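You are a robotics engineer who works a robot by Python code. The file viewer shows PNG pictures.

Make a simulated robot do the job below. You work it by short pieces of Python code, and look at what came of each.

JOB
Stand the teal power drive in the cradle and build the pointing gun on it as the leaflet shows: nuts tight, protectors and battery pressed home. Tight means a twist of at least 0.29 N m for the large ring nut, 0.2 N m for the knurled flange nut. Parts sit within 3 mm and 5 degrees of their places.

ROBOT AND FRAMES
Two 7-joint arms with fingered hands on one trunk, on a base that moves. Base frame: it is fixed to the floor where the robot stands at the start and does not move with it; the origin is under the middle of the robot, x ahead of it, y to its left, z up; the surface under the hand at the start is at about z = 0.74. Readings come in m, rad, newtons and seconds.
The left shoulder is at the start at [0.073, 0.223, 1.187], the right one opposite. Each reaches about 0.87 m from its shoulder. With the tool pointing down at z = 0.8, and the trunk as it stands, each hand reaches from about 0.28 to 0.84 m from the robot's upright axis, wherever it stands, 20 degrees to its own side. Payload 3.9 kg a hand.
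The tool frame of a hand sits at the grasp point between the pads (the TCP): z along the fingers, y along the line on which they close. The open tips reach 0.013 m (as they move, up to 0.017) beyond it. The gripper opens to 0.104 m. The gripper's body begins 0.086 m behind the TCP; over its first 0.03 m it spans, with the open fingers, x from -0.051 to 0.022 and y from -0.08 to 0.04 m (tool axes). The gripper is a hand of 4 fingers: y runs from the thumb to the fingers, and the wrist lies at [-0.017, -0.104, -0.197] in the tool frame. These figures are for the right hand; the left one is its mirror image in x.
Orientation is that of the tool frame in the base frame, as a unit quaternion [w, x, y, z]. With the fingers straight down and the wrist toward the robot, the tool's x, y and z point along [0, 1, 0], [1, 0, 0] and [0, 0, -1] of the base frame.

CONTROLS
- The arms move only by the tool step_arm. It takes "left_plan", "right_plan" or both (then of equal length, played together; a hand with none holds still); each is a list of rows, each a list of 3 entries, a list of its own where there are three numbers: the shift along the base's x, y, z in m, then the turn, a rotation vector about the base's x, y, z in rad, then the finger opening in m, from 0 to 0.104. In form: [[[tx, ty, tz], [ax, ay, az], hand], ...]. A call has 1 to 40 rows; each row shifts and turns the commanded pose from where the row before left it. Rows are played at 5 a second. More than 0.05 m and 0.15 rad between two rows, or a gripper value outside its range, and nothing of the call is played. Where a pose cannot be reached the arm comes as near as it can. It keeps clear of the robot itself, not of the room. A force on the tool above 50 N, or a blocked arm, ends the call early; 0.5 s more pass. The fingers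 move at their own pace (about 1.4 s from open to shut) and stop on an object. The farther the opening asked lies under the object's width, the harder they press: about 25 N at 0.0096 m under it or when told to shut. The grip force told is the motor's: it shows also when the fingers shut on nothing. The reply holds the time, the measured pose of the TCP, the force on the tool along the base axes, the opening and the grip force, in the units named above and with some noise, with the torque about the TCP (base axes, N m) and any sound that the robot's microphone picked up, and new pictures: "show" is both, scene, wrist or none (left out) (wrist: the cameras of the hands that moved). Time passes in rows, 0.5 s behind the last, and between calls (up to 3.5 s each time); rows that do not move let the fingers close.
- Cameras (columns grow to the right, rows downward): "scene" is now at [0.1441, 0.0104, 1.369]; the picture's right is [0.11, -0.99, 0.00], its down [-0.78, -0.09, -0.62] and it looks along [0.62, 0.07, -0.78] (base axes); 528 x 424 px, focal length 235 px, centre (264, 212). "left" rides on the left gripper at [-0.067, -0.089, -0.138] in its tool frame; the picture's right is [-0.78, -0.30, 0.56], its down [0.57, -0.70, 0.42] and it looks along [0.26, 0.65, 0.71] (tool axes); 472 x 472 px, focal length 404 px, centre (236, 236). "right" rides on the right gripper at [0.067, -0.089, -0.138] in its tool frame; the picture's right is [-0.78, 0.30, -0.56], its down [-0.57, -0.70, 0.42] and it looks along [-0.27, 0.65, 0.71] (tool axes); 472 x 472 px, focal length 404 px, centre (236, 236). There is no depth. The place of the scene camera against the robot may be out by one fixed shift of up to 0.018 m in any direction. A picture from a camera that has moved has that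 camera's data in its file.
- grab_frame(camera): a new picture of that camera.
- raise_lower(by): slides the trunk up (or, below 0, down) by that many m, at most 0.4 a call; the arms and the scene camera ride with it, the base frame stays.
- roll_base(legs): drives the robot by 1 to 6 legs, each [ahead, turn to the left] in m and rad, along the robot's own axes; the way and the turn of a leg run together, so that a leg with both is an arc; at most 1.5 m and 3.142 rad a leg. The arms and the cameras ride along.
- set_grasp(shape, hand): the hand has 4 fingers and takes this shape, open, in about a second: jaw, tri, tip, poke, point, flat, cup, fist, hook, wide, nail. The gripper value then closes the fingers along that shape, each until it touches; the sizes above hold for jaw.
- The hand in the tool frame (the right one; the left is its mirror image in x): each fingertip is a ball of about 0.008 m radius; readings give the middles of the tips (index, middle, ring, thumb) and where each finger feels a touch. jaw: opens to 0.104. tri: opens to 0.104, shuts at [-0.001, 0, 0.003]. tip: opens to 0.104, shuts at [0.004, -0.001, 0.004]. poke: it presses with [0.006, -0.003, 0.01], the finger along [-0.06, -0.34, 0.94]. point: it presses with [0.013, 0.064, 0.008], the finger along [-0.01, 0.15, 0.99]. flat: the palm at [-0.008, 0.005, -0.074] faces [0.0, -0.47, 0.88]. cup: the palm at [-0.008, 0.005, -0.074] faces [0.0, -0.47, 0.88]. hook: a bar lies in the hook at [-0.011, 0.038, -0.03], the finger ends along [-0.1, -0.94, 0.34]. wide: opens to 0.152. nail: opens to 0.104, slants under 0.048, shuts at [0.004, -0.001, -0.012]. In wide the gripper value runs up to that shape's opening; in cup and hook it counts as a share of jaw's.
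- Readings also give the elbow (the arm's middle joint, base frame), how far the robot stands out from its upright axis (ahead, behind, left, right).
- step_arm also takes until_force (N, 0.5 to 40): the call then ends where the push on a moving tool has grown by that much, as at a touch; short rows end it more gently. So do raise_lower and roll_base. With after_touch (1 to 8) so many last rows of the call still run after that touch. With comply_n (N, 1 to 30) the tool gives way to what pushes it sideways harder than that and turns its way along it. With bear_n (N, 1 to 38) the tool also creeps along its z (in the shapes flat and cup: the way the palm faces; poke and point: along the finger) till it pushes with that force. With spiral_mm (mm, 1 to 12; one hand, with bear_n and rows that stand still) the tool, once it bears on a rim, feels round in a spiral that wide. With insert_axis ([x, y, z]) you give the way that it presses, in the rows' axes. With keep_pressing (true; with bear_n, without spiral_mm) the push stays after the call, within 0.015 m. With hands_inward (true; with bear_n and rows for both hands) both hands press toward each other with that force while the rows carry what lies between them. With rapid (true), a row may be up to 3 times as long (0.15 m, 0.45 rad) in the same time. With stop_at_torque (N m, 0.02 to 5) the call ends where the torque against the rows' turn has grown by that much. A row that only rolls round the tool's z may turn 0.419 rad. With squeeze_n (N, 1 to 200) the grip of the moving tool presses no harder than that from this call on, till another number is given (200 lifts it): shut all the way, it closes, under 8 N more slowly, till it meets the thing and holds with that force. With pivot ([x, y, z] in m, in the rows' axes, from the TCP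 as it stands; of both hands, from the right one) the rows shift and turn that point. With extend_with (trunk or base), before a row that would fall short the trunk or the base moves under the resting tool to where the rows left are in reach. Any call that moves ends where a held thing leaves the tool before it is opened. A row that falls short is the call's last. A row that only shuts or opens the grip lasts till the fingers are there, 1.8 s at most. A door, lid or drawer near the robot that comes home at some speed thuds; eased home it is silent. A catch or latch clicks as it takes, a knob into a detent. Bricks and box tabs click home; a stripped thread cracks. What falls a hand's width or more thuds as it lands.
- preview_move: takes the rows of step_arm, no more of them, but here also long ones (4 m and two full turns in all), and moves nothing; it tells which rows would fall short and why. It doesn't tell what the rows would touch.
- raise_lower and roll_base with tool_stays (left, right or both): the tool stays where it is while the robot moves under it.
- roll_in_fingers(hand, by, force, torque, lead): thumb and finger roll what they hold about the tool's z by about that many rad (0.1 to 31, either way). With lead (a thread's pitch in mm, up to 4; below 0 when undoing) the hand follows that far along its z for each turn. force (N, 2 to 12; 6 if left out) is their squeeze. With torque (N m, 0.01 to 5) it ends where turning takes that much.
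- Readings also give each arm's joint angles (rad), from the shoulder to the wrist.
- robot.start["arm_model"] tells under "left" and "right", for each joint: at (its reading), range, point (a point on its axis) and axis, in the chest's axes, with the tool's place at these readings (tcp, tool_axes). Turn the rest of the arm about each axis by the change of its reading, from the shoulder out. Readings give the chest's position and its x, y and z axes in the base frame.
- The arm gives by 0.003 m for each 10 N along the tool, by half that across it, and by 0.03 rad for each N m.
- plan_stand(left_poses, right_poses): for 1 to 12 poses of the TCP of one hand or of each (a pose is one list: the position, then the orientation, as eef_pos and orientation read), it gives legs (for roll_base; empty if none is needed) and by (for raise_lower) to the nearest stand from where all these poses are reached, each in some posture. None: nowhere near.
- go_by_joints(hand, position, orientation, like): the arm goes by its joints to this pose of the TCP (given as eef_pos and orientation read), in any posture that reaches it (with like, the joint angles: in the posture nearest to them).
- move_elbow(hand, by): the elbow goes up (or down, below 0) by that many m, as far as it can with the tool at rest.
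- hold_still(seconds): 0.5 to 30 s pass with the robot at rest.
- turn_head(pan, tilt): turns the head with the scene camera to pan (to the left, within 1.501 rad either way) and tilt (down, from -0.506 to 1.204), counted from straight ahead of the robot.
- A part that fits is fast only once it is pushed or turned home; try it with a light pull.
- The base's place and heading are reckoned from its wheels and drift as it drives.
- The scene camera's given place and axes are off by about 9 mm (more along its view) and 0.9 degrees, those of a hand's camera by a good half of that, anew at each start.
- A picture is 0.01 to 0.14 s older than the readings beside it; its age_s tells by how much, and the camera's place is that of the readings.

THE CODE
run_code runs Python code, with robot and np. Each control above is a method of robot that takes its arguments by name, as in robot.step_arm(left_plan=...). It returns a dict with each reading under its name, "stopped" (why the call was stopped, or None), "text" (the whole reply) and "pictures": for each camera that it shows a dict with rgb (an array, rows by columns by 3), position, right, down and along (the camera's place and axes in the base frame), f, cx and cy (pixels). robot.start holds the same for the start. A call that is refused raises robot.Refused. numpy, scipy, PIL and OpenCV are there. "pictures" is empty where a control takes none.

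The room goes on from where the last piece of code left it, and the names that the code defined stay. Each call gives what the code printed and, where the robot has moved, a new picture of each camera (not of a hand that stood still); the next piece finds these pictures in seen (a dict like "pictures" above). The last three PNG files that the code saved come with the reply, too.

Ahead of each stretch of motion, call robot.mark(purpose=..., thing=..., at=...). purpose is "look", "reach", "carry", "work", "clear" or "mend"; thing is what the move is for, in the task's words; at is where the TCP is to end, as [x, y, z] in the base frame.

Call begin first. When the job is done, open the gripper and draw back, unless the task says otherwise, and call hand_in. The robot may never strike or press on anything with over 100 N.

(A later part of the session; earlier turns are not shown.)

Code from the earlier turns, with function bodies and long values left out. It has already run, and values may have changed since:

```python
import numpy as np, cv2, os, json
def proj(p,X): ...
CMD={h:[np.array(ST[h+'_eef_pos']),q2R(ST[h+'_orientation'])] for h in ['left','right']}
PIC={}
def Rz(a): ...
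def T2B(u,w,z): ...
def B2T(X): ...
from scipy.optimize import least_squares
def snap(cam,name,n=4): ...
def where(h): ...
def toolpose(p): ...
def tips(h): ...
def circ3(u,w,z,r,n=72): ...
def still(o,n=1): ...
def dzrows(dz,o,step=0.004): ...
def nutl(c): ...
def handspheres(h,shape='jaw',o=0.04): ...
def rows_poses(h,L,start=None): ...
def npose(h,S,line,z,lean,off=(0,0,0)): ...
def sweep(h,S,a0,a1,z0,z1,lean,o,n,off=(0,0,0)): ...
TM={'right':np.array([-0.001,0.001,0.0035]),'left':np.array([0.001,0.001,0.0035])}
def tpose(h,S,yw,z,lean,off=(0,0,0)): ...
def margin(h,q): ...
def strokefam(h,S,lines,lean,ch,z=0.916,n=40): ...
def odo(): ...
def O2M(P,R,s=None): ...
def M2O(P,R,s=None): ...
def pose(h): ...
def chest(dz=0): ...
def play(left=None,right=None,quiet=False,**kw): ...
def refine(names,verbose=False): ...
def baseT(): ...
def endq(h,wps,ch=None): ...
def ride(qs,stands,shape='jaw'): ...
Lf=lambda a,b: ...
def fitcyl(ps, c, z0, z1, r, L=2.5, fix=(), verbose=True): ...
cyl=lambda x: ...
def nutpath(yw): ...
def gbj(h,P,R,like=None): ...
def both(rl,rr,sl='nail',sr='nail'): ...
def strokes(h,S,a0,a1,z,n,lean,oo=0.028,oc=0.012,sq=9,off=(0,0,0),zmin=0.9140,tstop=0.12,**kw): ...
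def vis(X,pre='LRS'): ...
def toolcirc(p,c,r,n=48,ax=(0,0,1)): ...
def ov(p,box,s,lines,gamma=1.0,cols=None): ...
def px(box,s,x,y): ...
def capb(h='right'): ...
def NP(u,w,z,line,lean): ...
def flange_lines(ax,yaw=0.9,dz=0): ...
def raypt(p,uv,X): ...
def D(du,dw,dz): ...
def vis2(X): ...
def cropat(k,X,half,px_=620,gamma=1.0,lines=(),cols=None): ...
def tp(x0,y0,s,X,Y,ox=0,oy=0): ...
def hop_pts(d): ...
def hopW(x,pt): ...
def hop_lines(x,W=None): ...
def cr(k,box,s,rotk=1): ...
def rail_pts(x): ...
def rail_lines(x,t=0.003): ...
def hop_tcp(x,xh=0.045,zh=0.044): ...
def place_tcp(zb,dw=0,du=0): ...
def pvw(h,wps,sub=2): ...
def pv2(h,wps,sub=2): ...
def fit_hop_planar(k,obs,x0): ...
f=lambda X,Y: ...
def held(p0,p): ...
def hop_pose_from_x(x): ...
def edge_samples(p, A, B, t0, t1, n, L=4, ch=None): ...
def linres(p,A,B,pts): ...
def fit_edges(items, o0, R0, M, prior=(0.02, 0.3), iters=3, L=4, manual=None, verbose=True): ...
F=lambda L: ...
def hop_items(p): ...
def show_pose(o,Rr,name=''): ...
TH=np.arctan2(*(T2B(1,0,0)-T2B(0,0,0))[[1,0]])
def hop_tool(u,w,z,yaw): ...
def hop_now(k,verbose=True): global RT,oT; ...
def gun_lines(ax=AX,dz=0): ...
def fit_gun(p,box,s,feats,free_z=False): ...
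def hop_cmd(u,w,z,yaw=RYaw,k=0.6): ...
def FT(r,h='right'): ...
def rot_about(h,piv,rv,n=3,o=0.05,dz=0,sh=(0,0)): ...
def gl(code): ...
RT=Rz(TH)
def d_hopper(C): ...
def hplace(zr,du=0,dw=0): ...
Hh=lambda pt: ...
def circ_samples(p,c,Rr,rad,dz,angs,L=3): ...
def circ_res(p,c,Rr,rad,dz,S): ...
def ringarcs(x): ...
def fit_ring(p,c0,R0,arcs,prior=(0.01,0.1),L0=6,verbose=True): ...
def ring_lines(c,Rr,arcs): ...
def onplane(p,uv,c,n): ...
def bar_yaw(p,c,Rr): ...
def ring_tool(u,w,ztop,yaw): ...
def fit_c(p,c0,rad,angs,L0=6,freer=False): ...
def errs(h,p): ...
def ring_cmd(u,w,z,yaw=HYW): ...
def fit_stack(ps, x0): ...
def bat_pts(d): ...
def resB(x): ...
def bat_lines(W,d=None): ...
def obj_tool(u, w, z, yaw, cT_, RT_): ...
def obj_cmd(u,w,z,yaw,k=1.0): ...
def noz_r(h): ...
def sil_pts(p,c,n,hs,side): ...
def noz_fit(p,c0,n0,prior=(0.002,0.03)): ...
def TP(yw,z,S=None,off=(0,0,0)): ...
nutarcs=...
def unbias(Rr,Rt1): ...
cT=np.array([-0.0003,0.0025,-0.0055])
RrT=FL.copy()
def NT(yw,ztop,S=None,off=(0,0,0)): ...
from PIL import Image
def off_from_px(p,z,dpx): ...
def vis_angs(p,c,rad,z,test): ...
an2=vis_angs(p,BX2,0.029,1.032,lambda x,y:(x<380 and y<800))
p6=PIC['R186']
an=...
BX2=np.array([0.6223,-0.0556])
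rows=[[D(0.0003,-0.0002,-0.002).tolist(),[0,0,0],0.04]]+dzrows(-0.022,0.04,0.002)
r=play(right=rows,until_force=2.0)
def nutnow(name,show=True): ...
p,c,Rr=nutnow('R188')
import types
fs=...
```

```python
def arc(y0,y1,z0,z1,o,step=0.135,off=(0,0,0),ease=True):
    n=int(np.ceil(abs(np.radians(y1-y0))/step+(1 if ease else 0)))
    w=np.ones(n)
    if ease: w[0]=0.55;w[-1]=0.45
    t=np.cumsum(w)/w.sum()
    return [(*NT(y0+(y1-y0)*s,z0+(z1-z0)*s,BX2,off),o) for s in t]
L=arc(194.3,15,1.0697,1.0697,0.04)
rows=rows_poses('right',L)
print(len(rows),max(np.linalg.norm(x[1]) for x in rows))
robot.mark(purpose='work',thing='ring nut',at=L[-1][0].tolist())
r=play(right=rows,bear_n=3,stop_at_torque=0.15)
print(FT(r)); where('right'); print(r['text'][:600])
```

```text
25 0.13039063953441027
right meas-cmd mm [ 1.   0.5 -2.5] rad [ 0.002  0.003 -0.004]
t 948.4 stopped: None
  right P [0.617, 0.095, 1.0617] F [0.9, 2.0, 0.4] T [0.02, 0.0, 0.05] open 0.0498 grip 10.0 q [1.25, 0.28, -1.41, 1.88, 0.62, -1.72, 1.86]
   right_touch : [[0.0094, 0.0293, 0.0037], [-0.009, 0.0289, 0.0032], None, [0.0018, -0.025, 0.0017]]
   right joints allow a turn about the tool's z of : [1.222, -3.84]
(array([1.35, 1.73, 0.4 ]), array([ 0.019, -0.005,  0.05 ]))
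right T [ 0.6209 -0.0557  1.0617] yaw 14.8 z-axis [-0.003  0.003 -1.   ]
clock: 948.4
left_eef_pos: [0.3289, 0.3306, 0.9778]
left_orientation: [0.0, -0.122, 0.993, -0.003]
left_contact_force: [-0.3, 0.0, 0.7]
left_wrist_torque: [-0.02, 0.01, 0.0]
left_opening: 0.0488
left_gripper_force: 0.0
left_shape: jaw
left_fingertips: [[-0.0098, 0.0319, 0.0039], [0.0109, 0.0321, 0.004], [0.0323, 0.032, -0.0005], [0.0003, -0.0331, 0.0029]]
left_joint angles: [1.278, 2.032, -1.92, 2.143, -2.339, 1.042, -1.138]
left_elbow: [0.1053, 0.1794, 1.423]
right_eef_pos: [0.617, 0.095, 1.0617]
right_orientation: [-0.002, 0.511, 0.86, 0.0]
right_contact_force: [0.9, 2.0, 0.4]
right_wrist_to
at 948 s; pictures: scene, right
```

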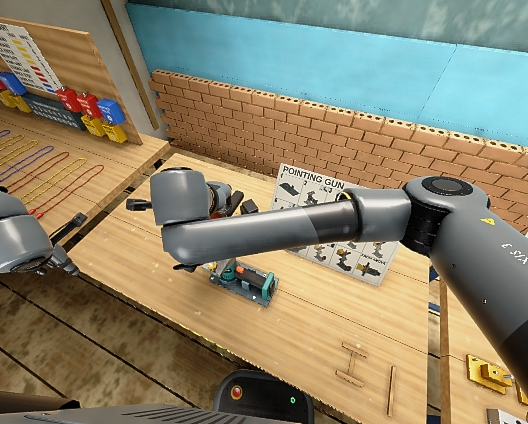

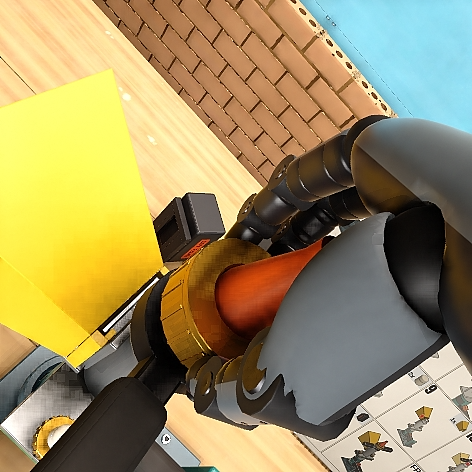

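```python
p,c,Rr=nutnow('R189')
print(robot.hold_still.__doc__ if hasattr(robot.hold_still,'__doc__') else '')
```

```text
rms 0.62 sigma [0.0002 0.0001 0.0003 0.004  0.0054]
nut top [ 0.6229 -0.0539  1.0672] [ 0.011 -0.017  1.   ] cT [ 0.0002  0.0035 -0.0052]
None
at 948 s; pictures: v.png
```

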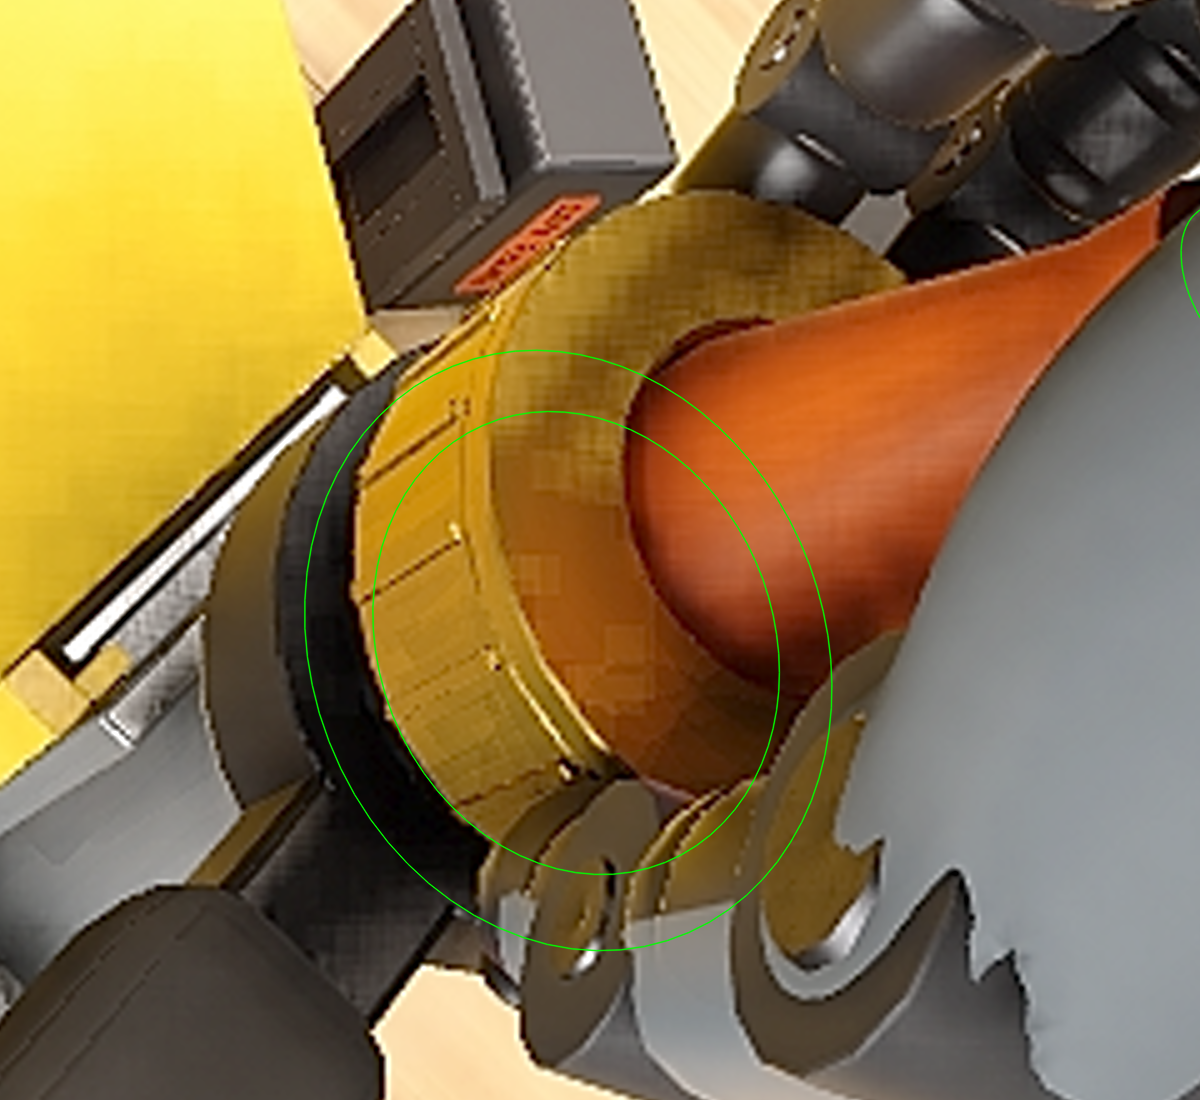

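```python
def cen_y(y):
    s=(195-y)/180; return np.array([0.6223,-0.0553])*(1-s)+np.array([0.6234,-0.0538])*s
def arc(y0,y1,z0,z1,o,step=0.2,ease=True):
    n=int(np.ceil(abs(np.radians(y1-y0))/step+(1 if ease else 0)))
    w=np.ones(n)
    if ease: w[0]=0.55;w[-1]=0.45
    t=np.cumsum(w)/w.sum()
    return [(*NT(y0+(y1-y0)*s,z0+(z1-z0)*s,cen_y(y0+(y1-y0)*s)),o) for s in t]
def cycle(z0,zprev,pitch2=0.001,ya=195,yb=15,yfrom=15,sq=10,tq=0.15,back=0.28,fw=0.22):
    L=[(*CMD['right'],0.068)]+arc(yfrom,ya,zprev,z0,0.068,back)
    L+=[(*L[-1][:2],0.04)]
    r=play(right=rows_poses('right',L),rapid=True,squeeze_n=sq,quiet=True)
    print('grip',r['clock'],FT(r),r['right_opening'],r['right_gripper_force'],r['stopped'])
    if r['stopped']: return r
    L=arc(ya,yb,z0,z0-pitch2,0.04,fw)
    r=play(right=rows_poses('right',L),rapid=True,stop_at_torque=tq,quiet=True)
    print('turn',r['clock'],FT(r),r['right_opening'],r['right_gripper_force'],r['stopped'],np.round(r['right_joint angles'],2)); where('right')
    return r
r=cycle(1.0685,1.0672)
p,c,Rr=nutnow('R190')
```

```text
grip 953.3 (array([-0.05, -0.19, -0.5 ]), array([-0.003,  0.032,  0.04 ])) 0.0497 10.3 None
turn 957.1 (array([2.81, 0.97, 1.4 ]), array([ 0.029, -0.048,  0.05 ])) 0.0487 10.1 None [ 1.34  0.3  -1.46  1.88  0.68 -1.68  1.92]
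right T [ 0.6195 -0.0549  1.061 ] yaw 15.2 z-axis [ 0.  0. -1.]
rms 0.59 sigma [0.0002 0.0001 0.0003 0.0045 0.0048]
nut top [ 0.6207 -0.0538  1.0675] [0.009 0.01  1.   ] cT [-0.0003  0.0017 -0.0069]
at 957 s; pictures: scene, v.png
```

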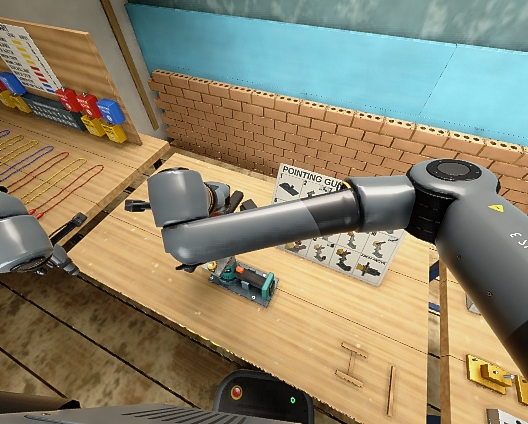

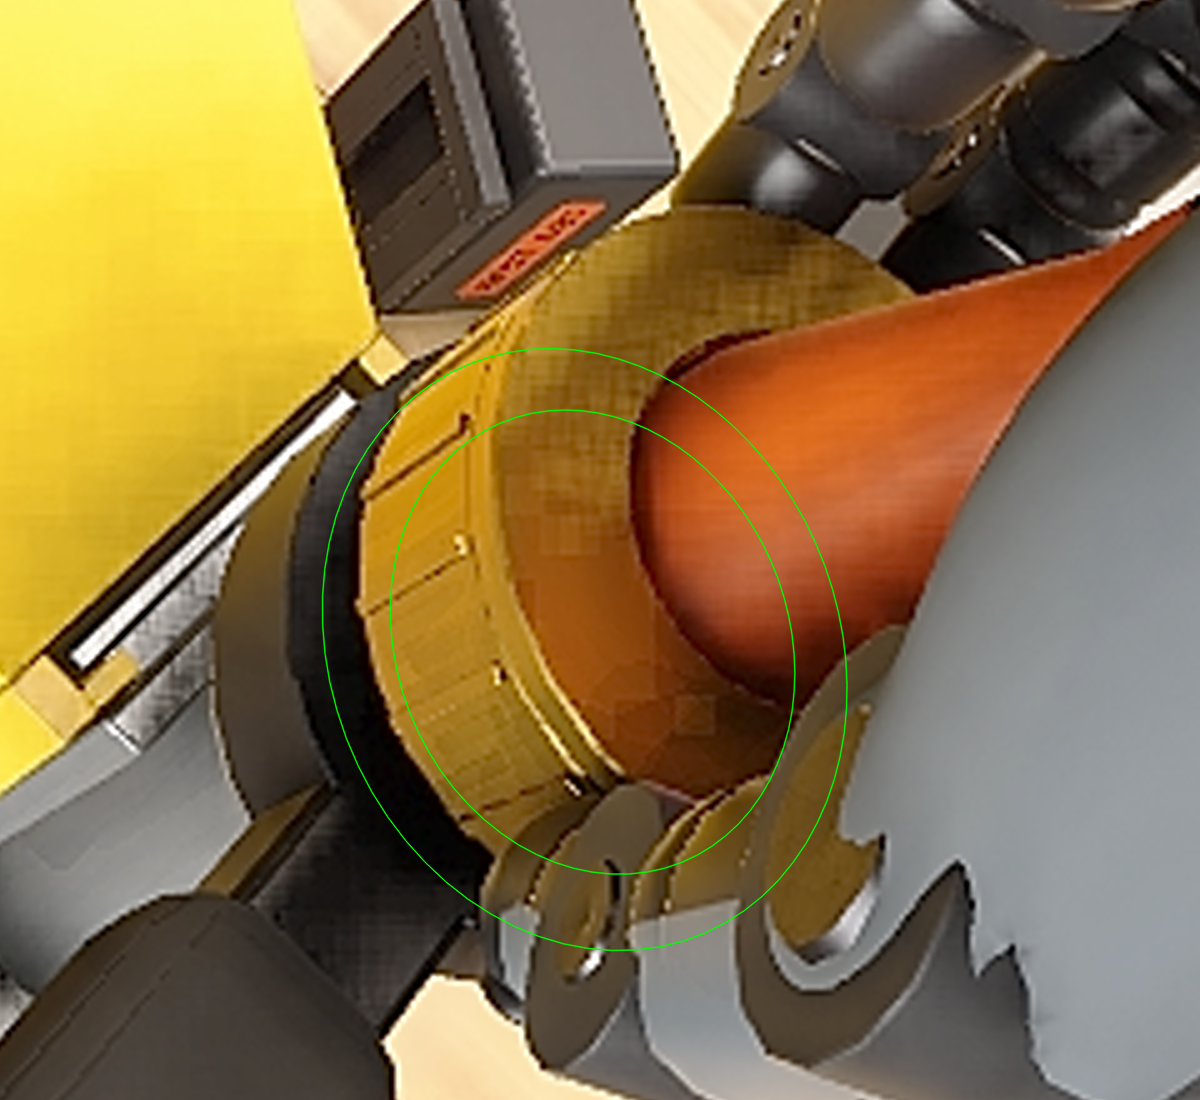

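```python
def cen_y(y):
    s=(195-y)/180; return np.array([0.6223,-0.0553])*(1-s)+np.array([0.6234,-0.0538])*s+np.array([0.0012,0.0005])
def gap(name):
    p=PIC[name]; P1,Rt1=toolpose(p)
    c,Rr=fit_ring(p,P1+Rt1@cT,Rt1@RrT,nutarcs,prior=(0.01,0.003),verbose=False)
    cc=B2T(c)
    an=np.array([a for a in np.arange(0,360,4) if (lambda q:( (q[0]-90)*5<345 and 470<(q[1]-200)*5<730) )(np.ravel(proj(p,T2B(cc[0]+.0287*np.cos(np.radians(a)),cc[1]+.0287*np.sin(np.radians(a)),1.032))))])
    z=1.032
    for it in range(3):
        S=circ_samples(p,T2B(cc[0],cc[1],z),RT,0.0287,0,an,4 if it==0 else 2)
        z=least_squares(lambda y:circ_res(p,T2B(cc[0],cc[1],y[0]),RT,0.0287,0,S),[z],x_scale=.001,loss='soft_l1',f_scale=.5).x[0]
    return cc.round(4),round(z,4),round(cc[2]-z,4)
for k in('R188','R189','R190'): print(k,gap(k))
r=cycle(1.0680,1.0675)
p,c,Rr=nutnow('R191'); print(gap('R191'))
```

```text
R188 (array([ 0.6222, -0.0546,  1.0692]), np.float64(1.0304), np.float64(0.0388))
R189 (array([ 0.6224, -0.0538,  1.068 ]), np.float64(1.0282), np.float64(0.0399))
R190 (array([ 0.6209, -0.054 ,  1.067 ]), np.float64(1.0292), np.float64(0.0379))
grip 962.0 (array([-2.96, -0.31, -0.1 ]), array([-0.008,  0.053, -0.01 ])) 0.0482 10.0 None
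turn 965.7 (array([ 1.57, -2.03, -0.6 ]), array([-0.027, -0.024,  0.06 ])) 0.0476 10.2 None [ 1.42  0.31 -1.52  1.88  0.75 -1.63  1.96]
right T [ 0.6232 -0.0553  1.0597] yaw 15.0 z-axis [ 0.001 -0.004 -1.   ]
rms 0.4 sigma [0.0002 0.0001 0.0003 0.0044 0.0052]
nut top [ 0.6218 -0.0549  1.0652] [0.01  0.002 1.   ] cT [ 0.0002 -0.0002 -0.0056]
(array([ 0.6218, -0.0549,  1.0653]), np.float64(1.0286), np.float64(0.0368))
at 966 s; pictures: scene, v.png
```

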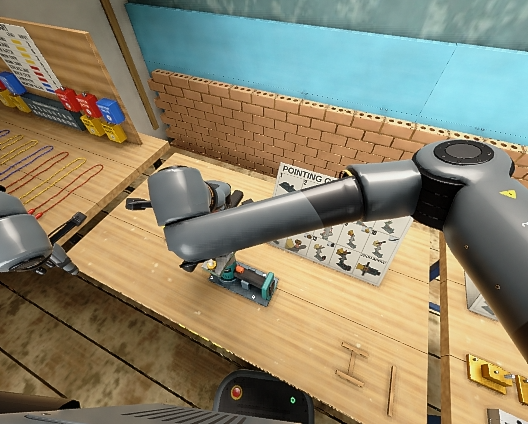

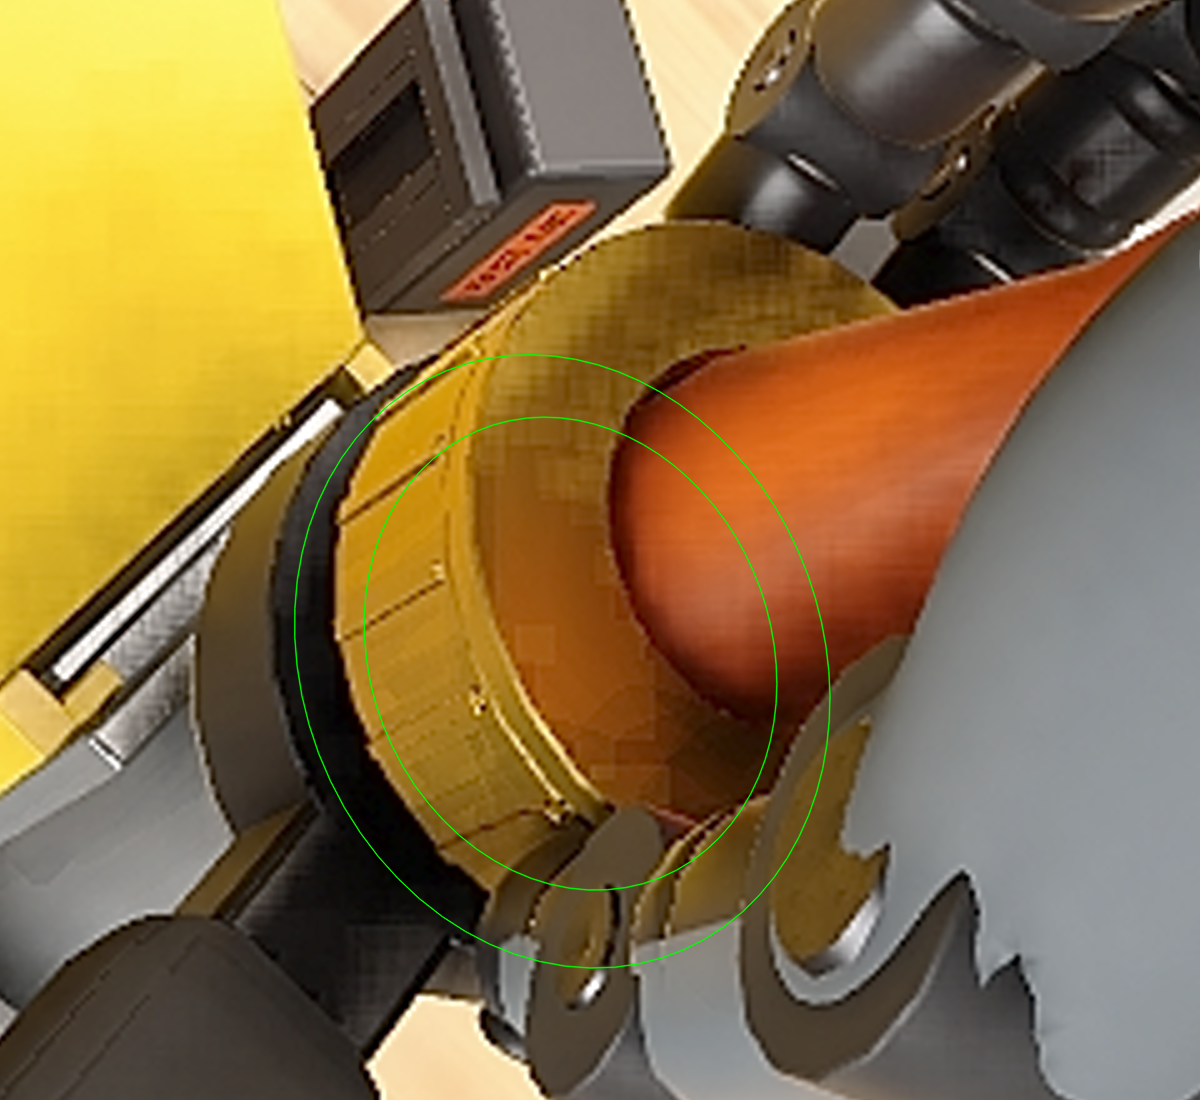

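```python
def cen_y(y):
    s=(195-y)/180; return np.array([0.6221,-0.0552])*(1-s)+np.array([0.6228,-0.0542])*s
def resync(h='right'):
    P,R=pose(h); CMD[h]=[P,CMD[h][1]]
def cycle(z0,pitch2=0.0012,ya=195,yb=15,yfrom=15,sq=10,tq=0.12,back=0.28,fw=0.22):
    resync(); zprev=B2T(CMD['right'][0])[2]+0.0055
    L=[(*CMD['right'],0.068)]+arc(yfrom,ya,zprev,z0,0.068,back)
    L+=[(*L[-1][:2],0.04)]
    r=play(right=rows_poses('right',L),rapid=True,squeeze_n=sq,quiet=True)
    print('grip',r['clock'],FT(r),r['right_opening'],r['right_gripper_force'],r['stopped'],((pose('right')[0]-CMD['right'][0])@Rz(TH)*1000).round(1))
    if r['stopped']: return r
    L=arc(ya,yb,z0,z0-pitch2,0.04,fw)
    r=play(right=rows_poses('right',L),rapid=True,stop_at_torque=tq,quiet=True)
    print('turn',r['clock'],FT(r),r['right_opening'],r['right_gripper_force'],r['stopped'],np.round(r['right_joint angles'],2),((pose('right')[0]-CMD['right'][0])@Rz(TH)*1000).round(1)); where('right')
    return r
r=cycle(1.0668)
p,c,Rr=nutnow('R192',False); print(gap('R192'))
if not r['stopped'] and r['right_wrist_torque'][2]<0.12:
    r=cycle(1.0657)
    p,c,Rr=nutnow('R193'); print(gap('R193'))
```

```text
grip 970.6 (array([-0.98,  1.06,  0.  ]), array([-0.032,  0.039, -0.01 ])) 0.047 9.9 None [-3.9  1.5 -1.3]
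turn 974.3 (array([ 2.41, -1.92,  0.5 ]), array([-0.019, -0.078,  0.   ])) 0.0469 9.7 None [ 1.49  0.32 -1.57  1.9   0.81 -1.57  2.02] [-2.2  0.3  0.8]
right T [ 0.6181 -0.0543  1.0609] yaw 15.4 z-axis [ 0.003  0.    -1.   ]
rms 0.93 sigma [0.0002 0.0001 0.0004 0.0049 0.0061]
nut top [ 0.6115 -0.0508  1.0736] [-0.087  0.033  0.996] cT [ 0.0049 -0.0051 -0.0139]
(array([ 0.6166, -0.0525,  1.0646]), np.float64(1.0304), np.float64(0.0342))
grip 979.2 (array([-1.62, -0.74, -0.3 ]), array([0.024, 0.056, 0.   ])) 0.0491 9.7 None [-0.8  2.  -1.6]
turn 982.8 (array([ 1.  , -3.95, -0.1 ]), array([-0.048, -0.029,  0.08 ])) 0.0482 10.0 None [ 1.55  0.33 -1.62  1.9   0.84 -1.52  2.06] [ 0.5  1.  -1.9]
right T [ 0.6208 -0.0536  1.0571] yaw 15.1 z-axis [ 0.001  0.004 -1.   ]
rms 0.8 sigma [0.0002 0.0001 0.0004 0.005  0.0048]
nut top [ 0.6196 -0.0522  1.0658] [-0.008  0.032  0.999] cT [ 0.0015 -0.0009 -0.0091]
(array([ 0.6206, -0.0526,  1.064 ]), np.float64(1.0306), np.float64(0.0334))
at 983 s; pictures: scene, right, v.png
```

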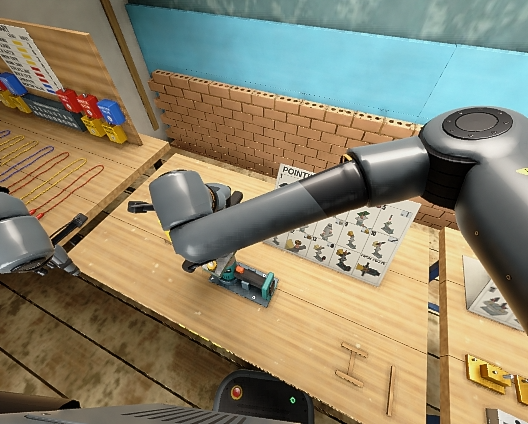

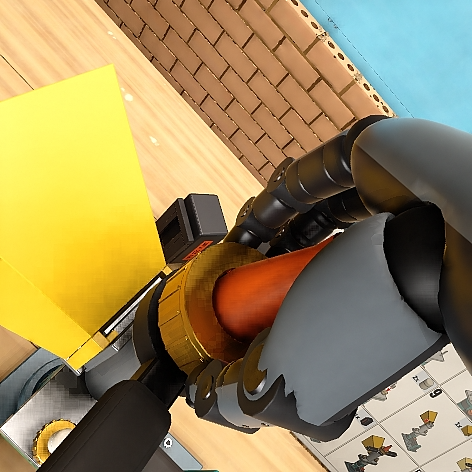

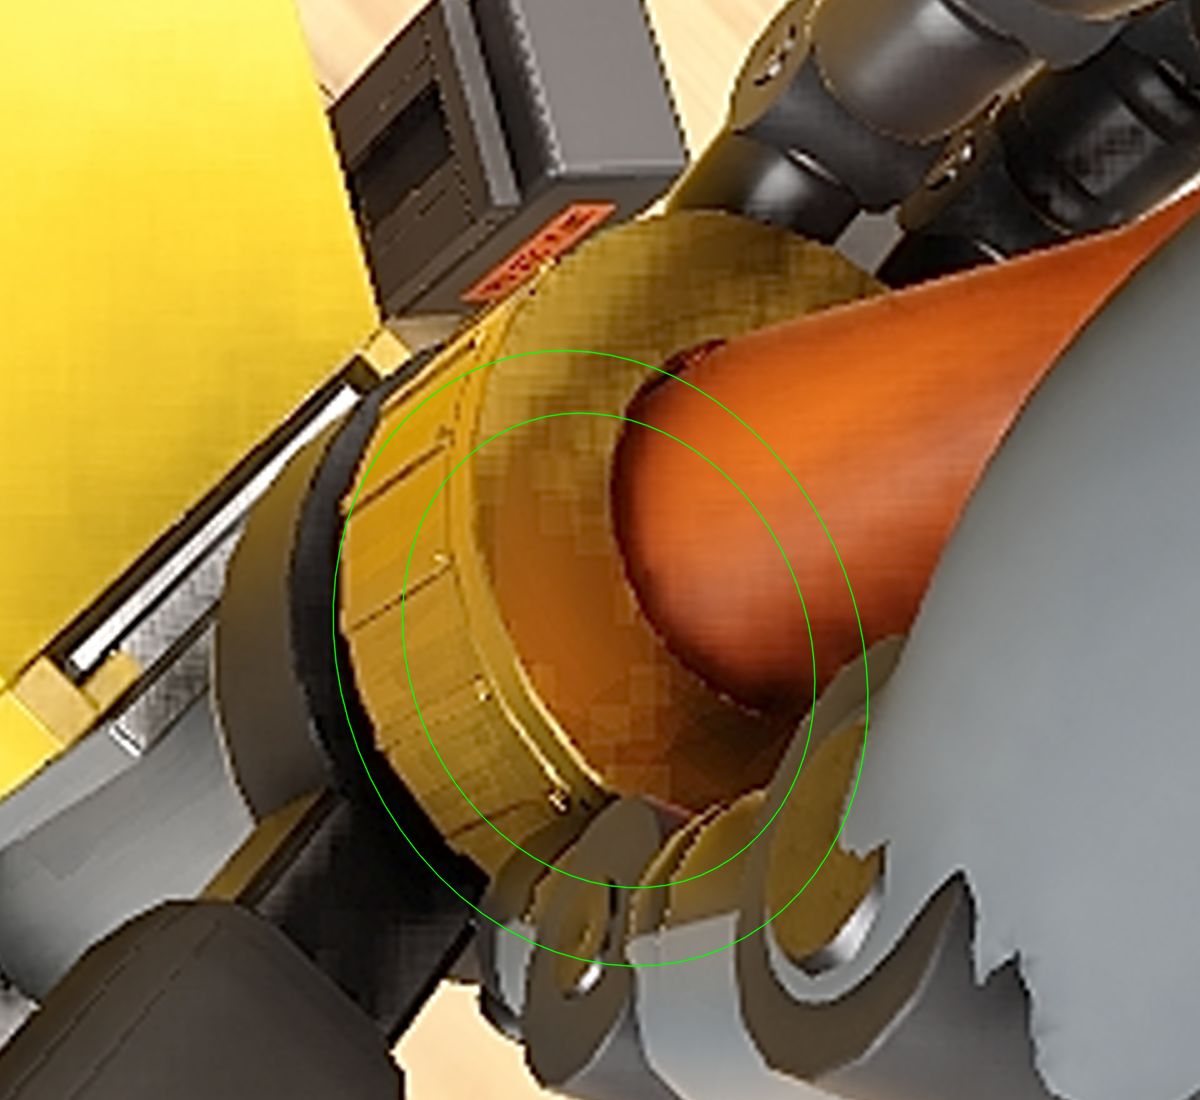

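```python
cT=np.array([0.0,0.0003,-0.0055])
def rollrows(ang,o,step=0.2,h='right'):
    n=int(np.ceil(abs(ang)/step+1)); w=np.ones(n); w[0]=0.55; w[-1]=0.45; w=w/w.sum()*ang
    z=CMD[h][1][:,2]
    return [[[0,0,0],(z*a).tolist(),o] for a in w]
def yawnow(h='right'):
    y=CMD[h][1][:,1]; a=np.degrees(np.arctan2(y[1],y[0])-TH); return a if a>-90 else a+360
def cycle(z0,ya=195,yb=15,sq=10,tq=0.12,back=0.26,fw=0.2):
    zprev=B2T(CMD['right'][0])[2]+0.0055
    L=[(*CMD['right'],0.068)]+arc(yawnow(),ya,zprev,z0,0.068,back)
    L+=[(*L[-1][:2],0.04)]
    r=play(right=rows_poses('right',L),rapid=True,squeeze_n=sq,quiet=True)
    print('grip',r['clock'],FT(r),r['right_opening'],r['right_gripper_force'],r['stopped'],((pose('right')[0]-CMD['right'][0])@Rz(TH)*1000).round(1))
    if r['stopped']: return r
    r=play(right=rollrows(np.radians(ya-yb),0.04,fw),comply_n=2,stop_at_torque=tq,quiet=True)
    print('turn',r['clock'],FT(r),r['right_opening'],r['right_gripper_force'],r['stopped'],np.round(r['right_joint angles'],2)); where('right')
    return r
r=cycle(1.0650)
p,c,Rr=nutnow('R194'); print(gap('R194'))
```

```text
grip 988.0 (array([ 0.32, -0.39,  0.1 ]), array([ 0.005, -0.022, -0.01 ])) 0.0484 9.3 None [-0.1  0.5 -3.8]
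turn 991.8 (array([-0.92, -3.38, -0.4 ]), array([-0.012, -0.007,  0.05 ])) 0.0471 9.8 None [ 1.36  0.31 -1.49  1.88  0.7  -1.64  1.93]
right T [ 0.6222 -0.0555  1.0571] yaw 15.7 z-axis [-0.001  0.001 -1.   ]
rms 0.79 sigma [0.0003 0.0001 0.0004 0.005  0.0055]
nut top [ 0.6209 -0.0539  1.0627] [0.003 0.013 1.   ] cT [ 0.0013 -0.0011 -0.0063]
(array([ 0.6217, -0.0541,  1.0614]), np.float64(1.0295), np.float64(0.0319))
at 992 s; pictures: scene, v.png
```

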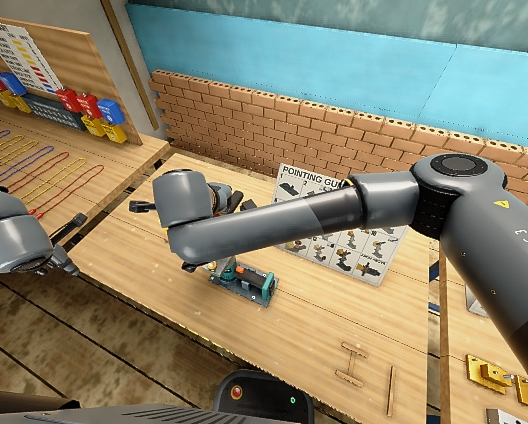

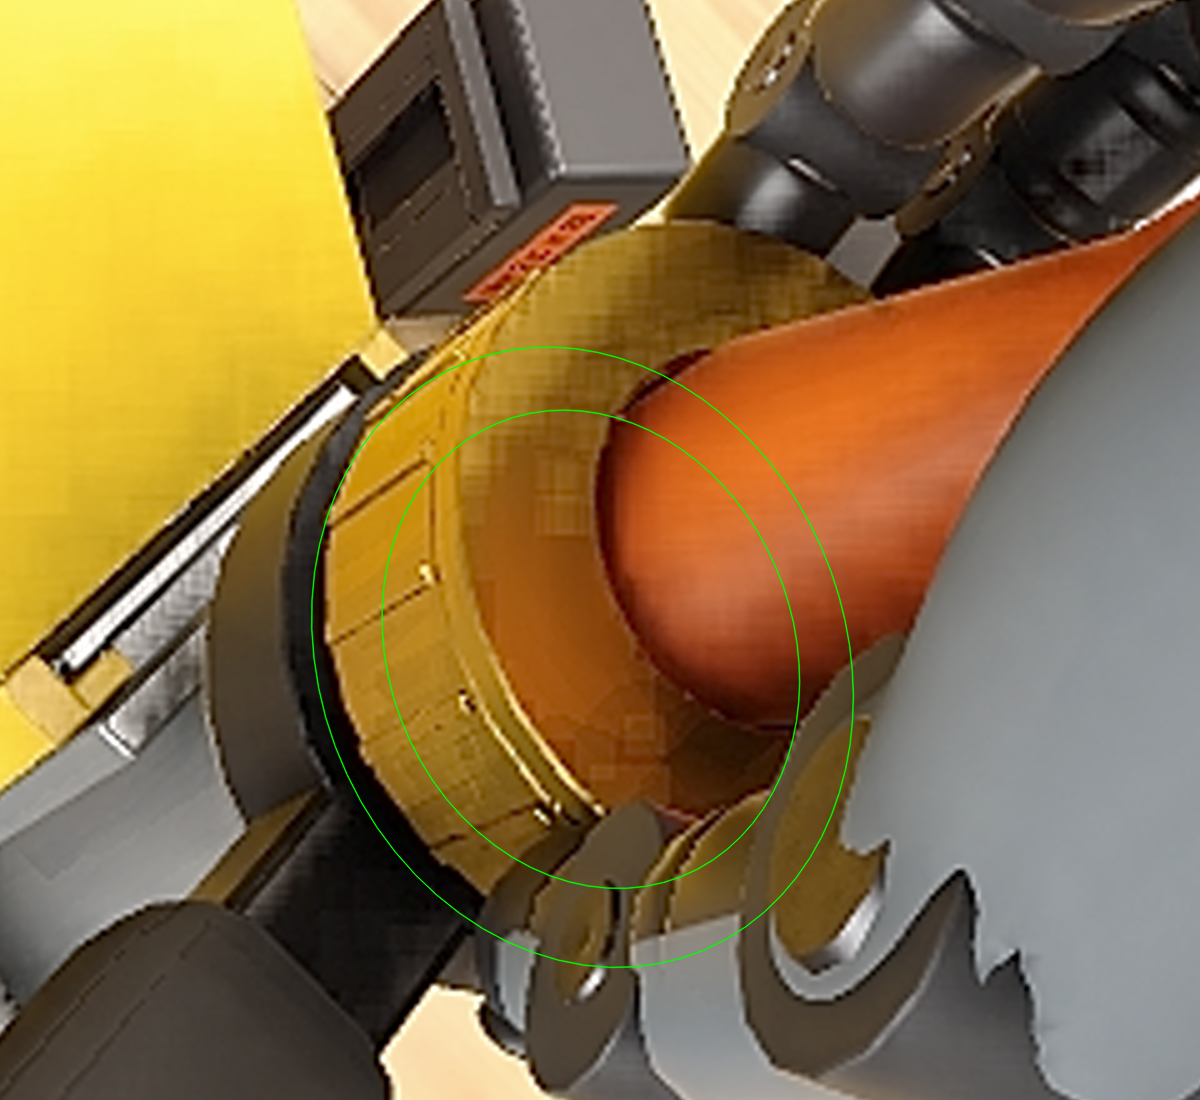

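```python
r=cycle(1.0635,fw=0.16)
p,c,Rr=nutnow('R195'); print(gap('R195'))
```

```text
grip 996.9 (array([-1.23, -0.42,  0.9 ]), array([-0.022,  0.077,  0.05 ])) 0.0485 9.4 None [-0.1  0.9  0.2]
!! stopped in row 5 (right hand): the torque grew by the amount asked; the commanded pose is now the measured one []
turn 998.3 (array([-0.2 ,  0.46, -0.3 ]), array([-0.041, -0.042,  0.13 ])) 0.048 9.9 stopped in row 5 (right hand): the torque grew by the amount asked; the commanded pose is now the measured one [ 1.42  0.24 -1.23  1.23  2.04 -1.44 -1.4 ]
right T [ 0.6224 -0.0517  1.0577] yaw -192.7 z-axis [ 0.002 -0.003 -1.   ]
rms 0.79 sigma [0.0002 0.0001 0.0003 0.0049 0.007 ]
nut top [ 0.622  -0.0544  1.0596] [0.01  0.026 1.   ] cT [ 0.0018 -0.0003 -0.003 ]
(array([ 0.6219, -0.0546,  1.0598]), np.float64(1.0369), np.float64(0.0228))
at 998 s; pictures: scene, right, v.png
```

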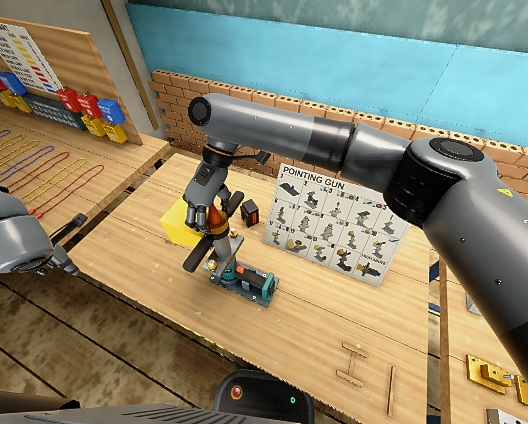

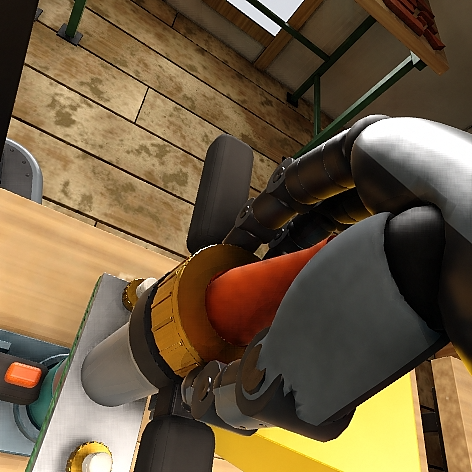

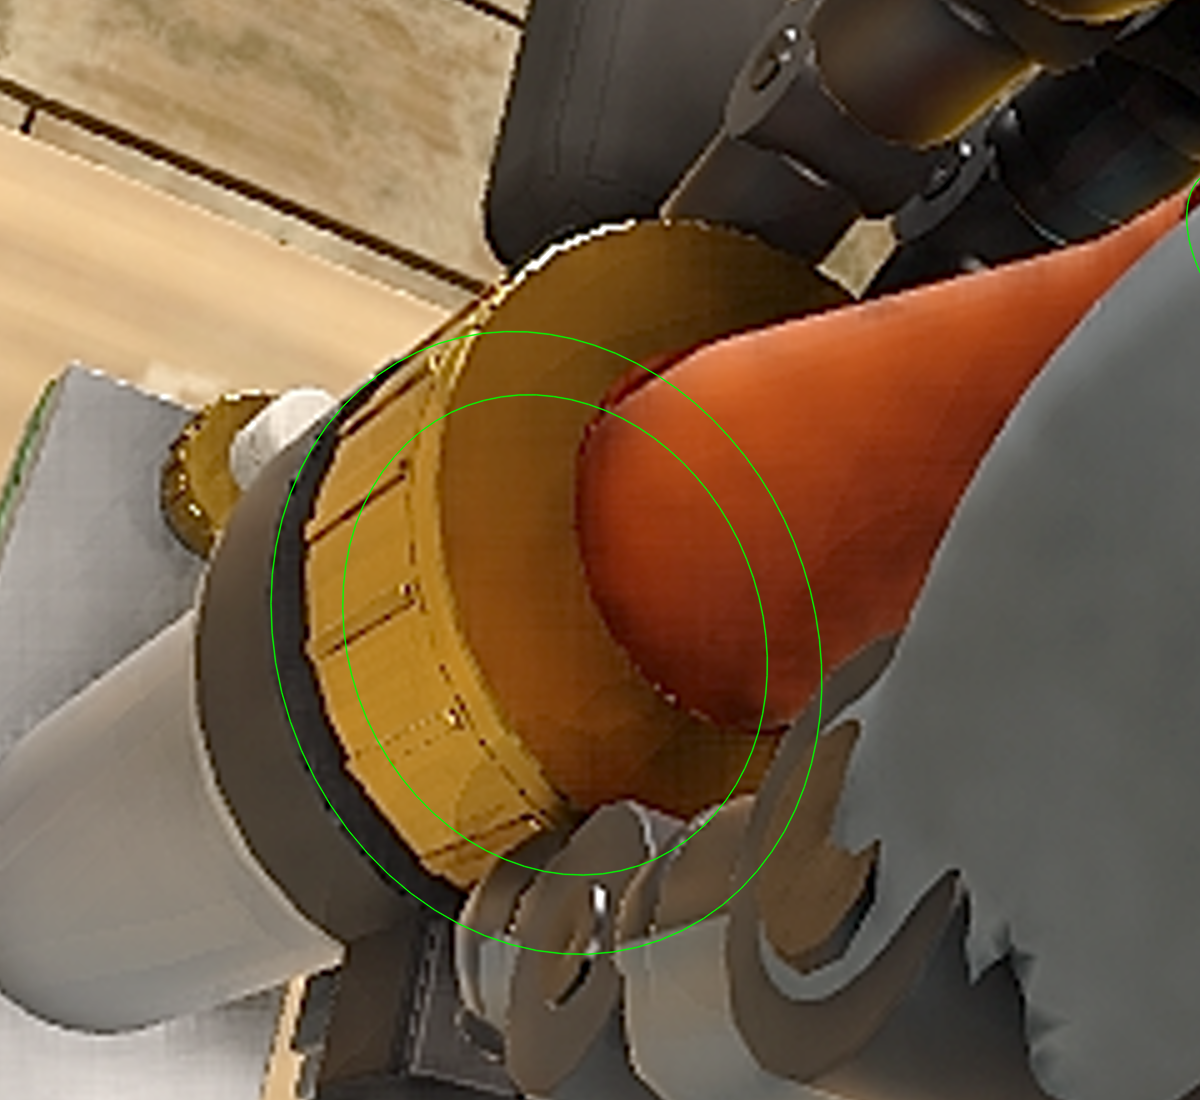

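```python
s0=snap('scene','S195')
r=play(right=still(0.034,3),squeeze_n=22,quiet=True)
print(FT(r),r['right_opening'],r['right_gripper_force'],r['right_touch'])
T0=r['right_wrist_torque'][2]
z=CMD['right'][1][:,2]
r=play(right=[[[0,0,0],(z*0.05).tolist(),0.034]]*24,stop_at_torque=max(0.1,0.40-T0))
print(FT(r)); where('right')
p,c,Rr=nutnow('R196')
```

```text
(array([-0.2 ,  2.14,  0.  ]), array([-0.012,  0.034,  0.05 ])) 0.0448 21.2 [[0.0082, 0.0256, 0.0043], [-0.0098, 0.0245, 0.0035], None, [0.0005, -0.029, 0.0032]]
right meas-cmd mm [-0.7 -2.  -0.6] rad [-0.002  0.008  1.06 ]
t 1000.5 stopped: stopped in row 4 (right hand): the torque grew by the amount asked; the commanded pose is now the measured one
  right P [0.6168, 0.0972, 1.0571] F [0.3, 1.2, 1.3] T [-0.03, -0.03, 0.44] open 0.0437 grip 21.6 q [1.4, 0.3, -1.23, 1.32, 2.01, -1.34, -1.26]
   right_touch : [[0.0078, 0.0261, 0.0046], [-0.0101, 0.025, 0.004], None, [0.0, -0.0285, 0.0028]]
   right joints allow a turn about the tool's z of : [3.84, -1.047]
   stopped in row 4 (right hand) : the torque grew by the amount asked; the commanded pose is now the measured one
(array([0.57, 1.1 , 1.3 ]), array([-0.036, -0.022,  0.44 ]))
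right T [ 0.6212 -0.0535  1.0571] yaw 159.3 z-axis [-0.003 -0.004 -1.   ]
rms 0.81 sigma [0.0002 0.0001 0.0004 0.0048 0.0063]
nut top [ 0.6225 -0.0544  1.0598] [0.003 0.013 1.   ] cT [ 0.0005 -0.0005 -0.0033]
at 1000 s; pictures: scene, right, v.png
```

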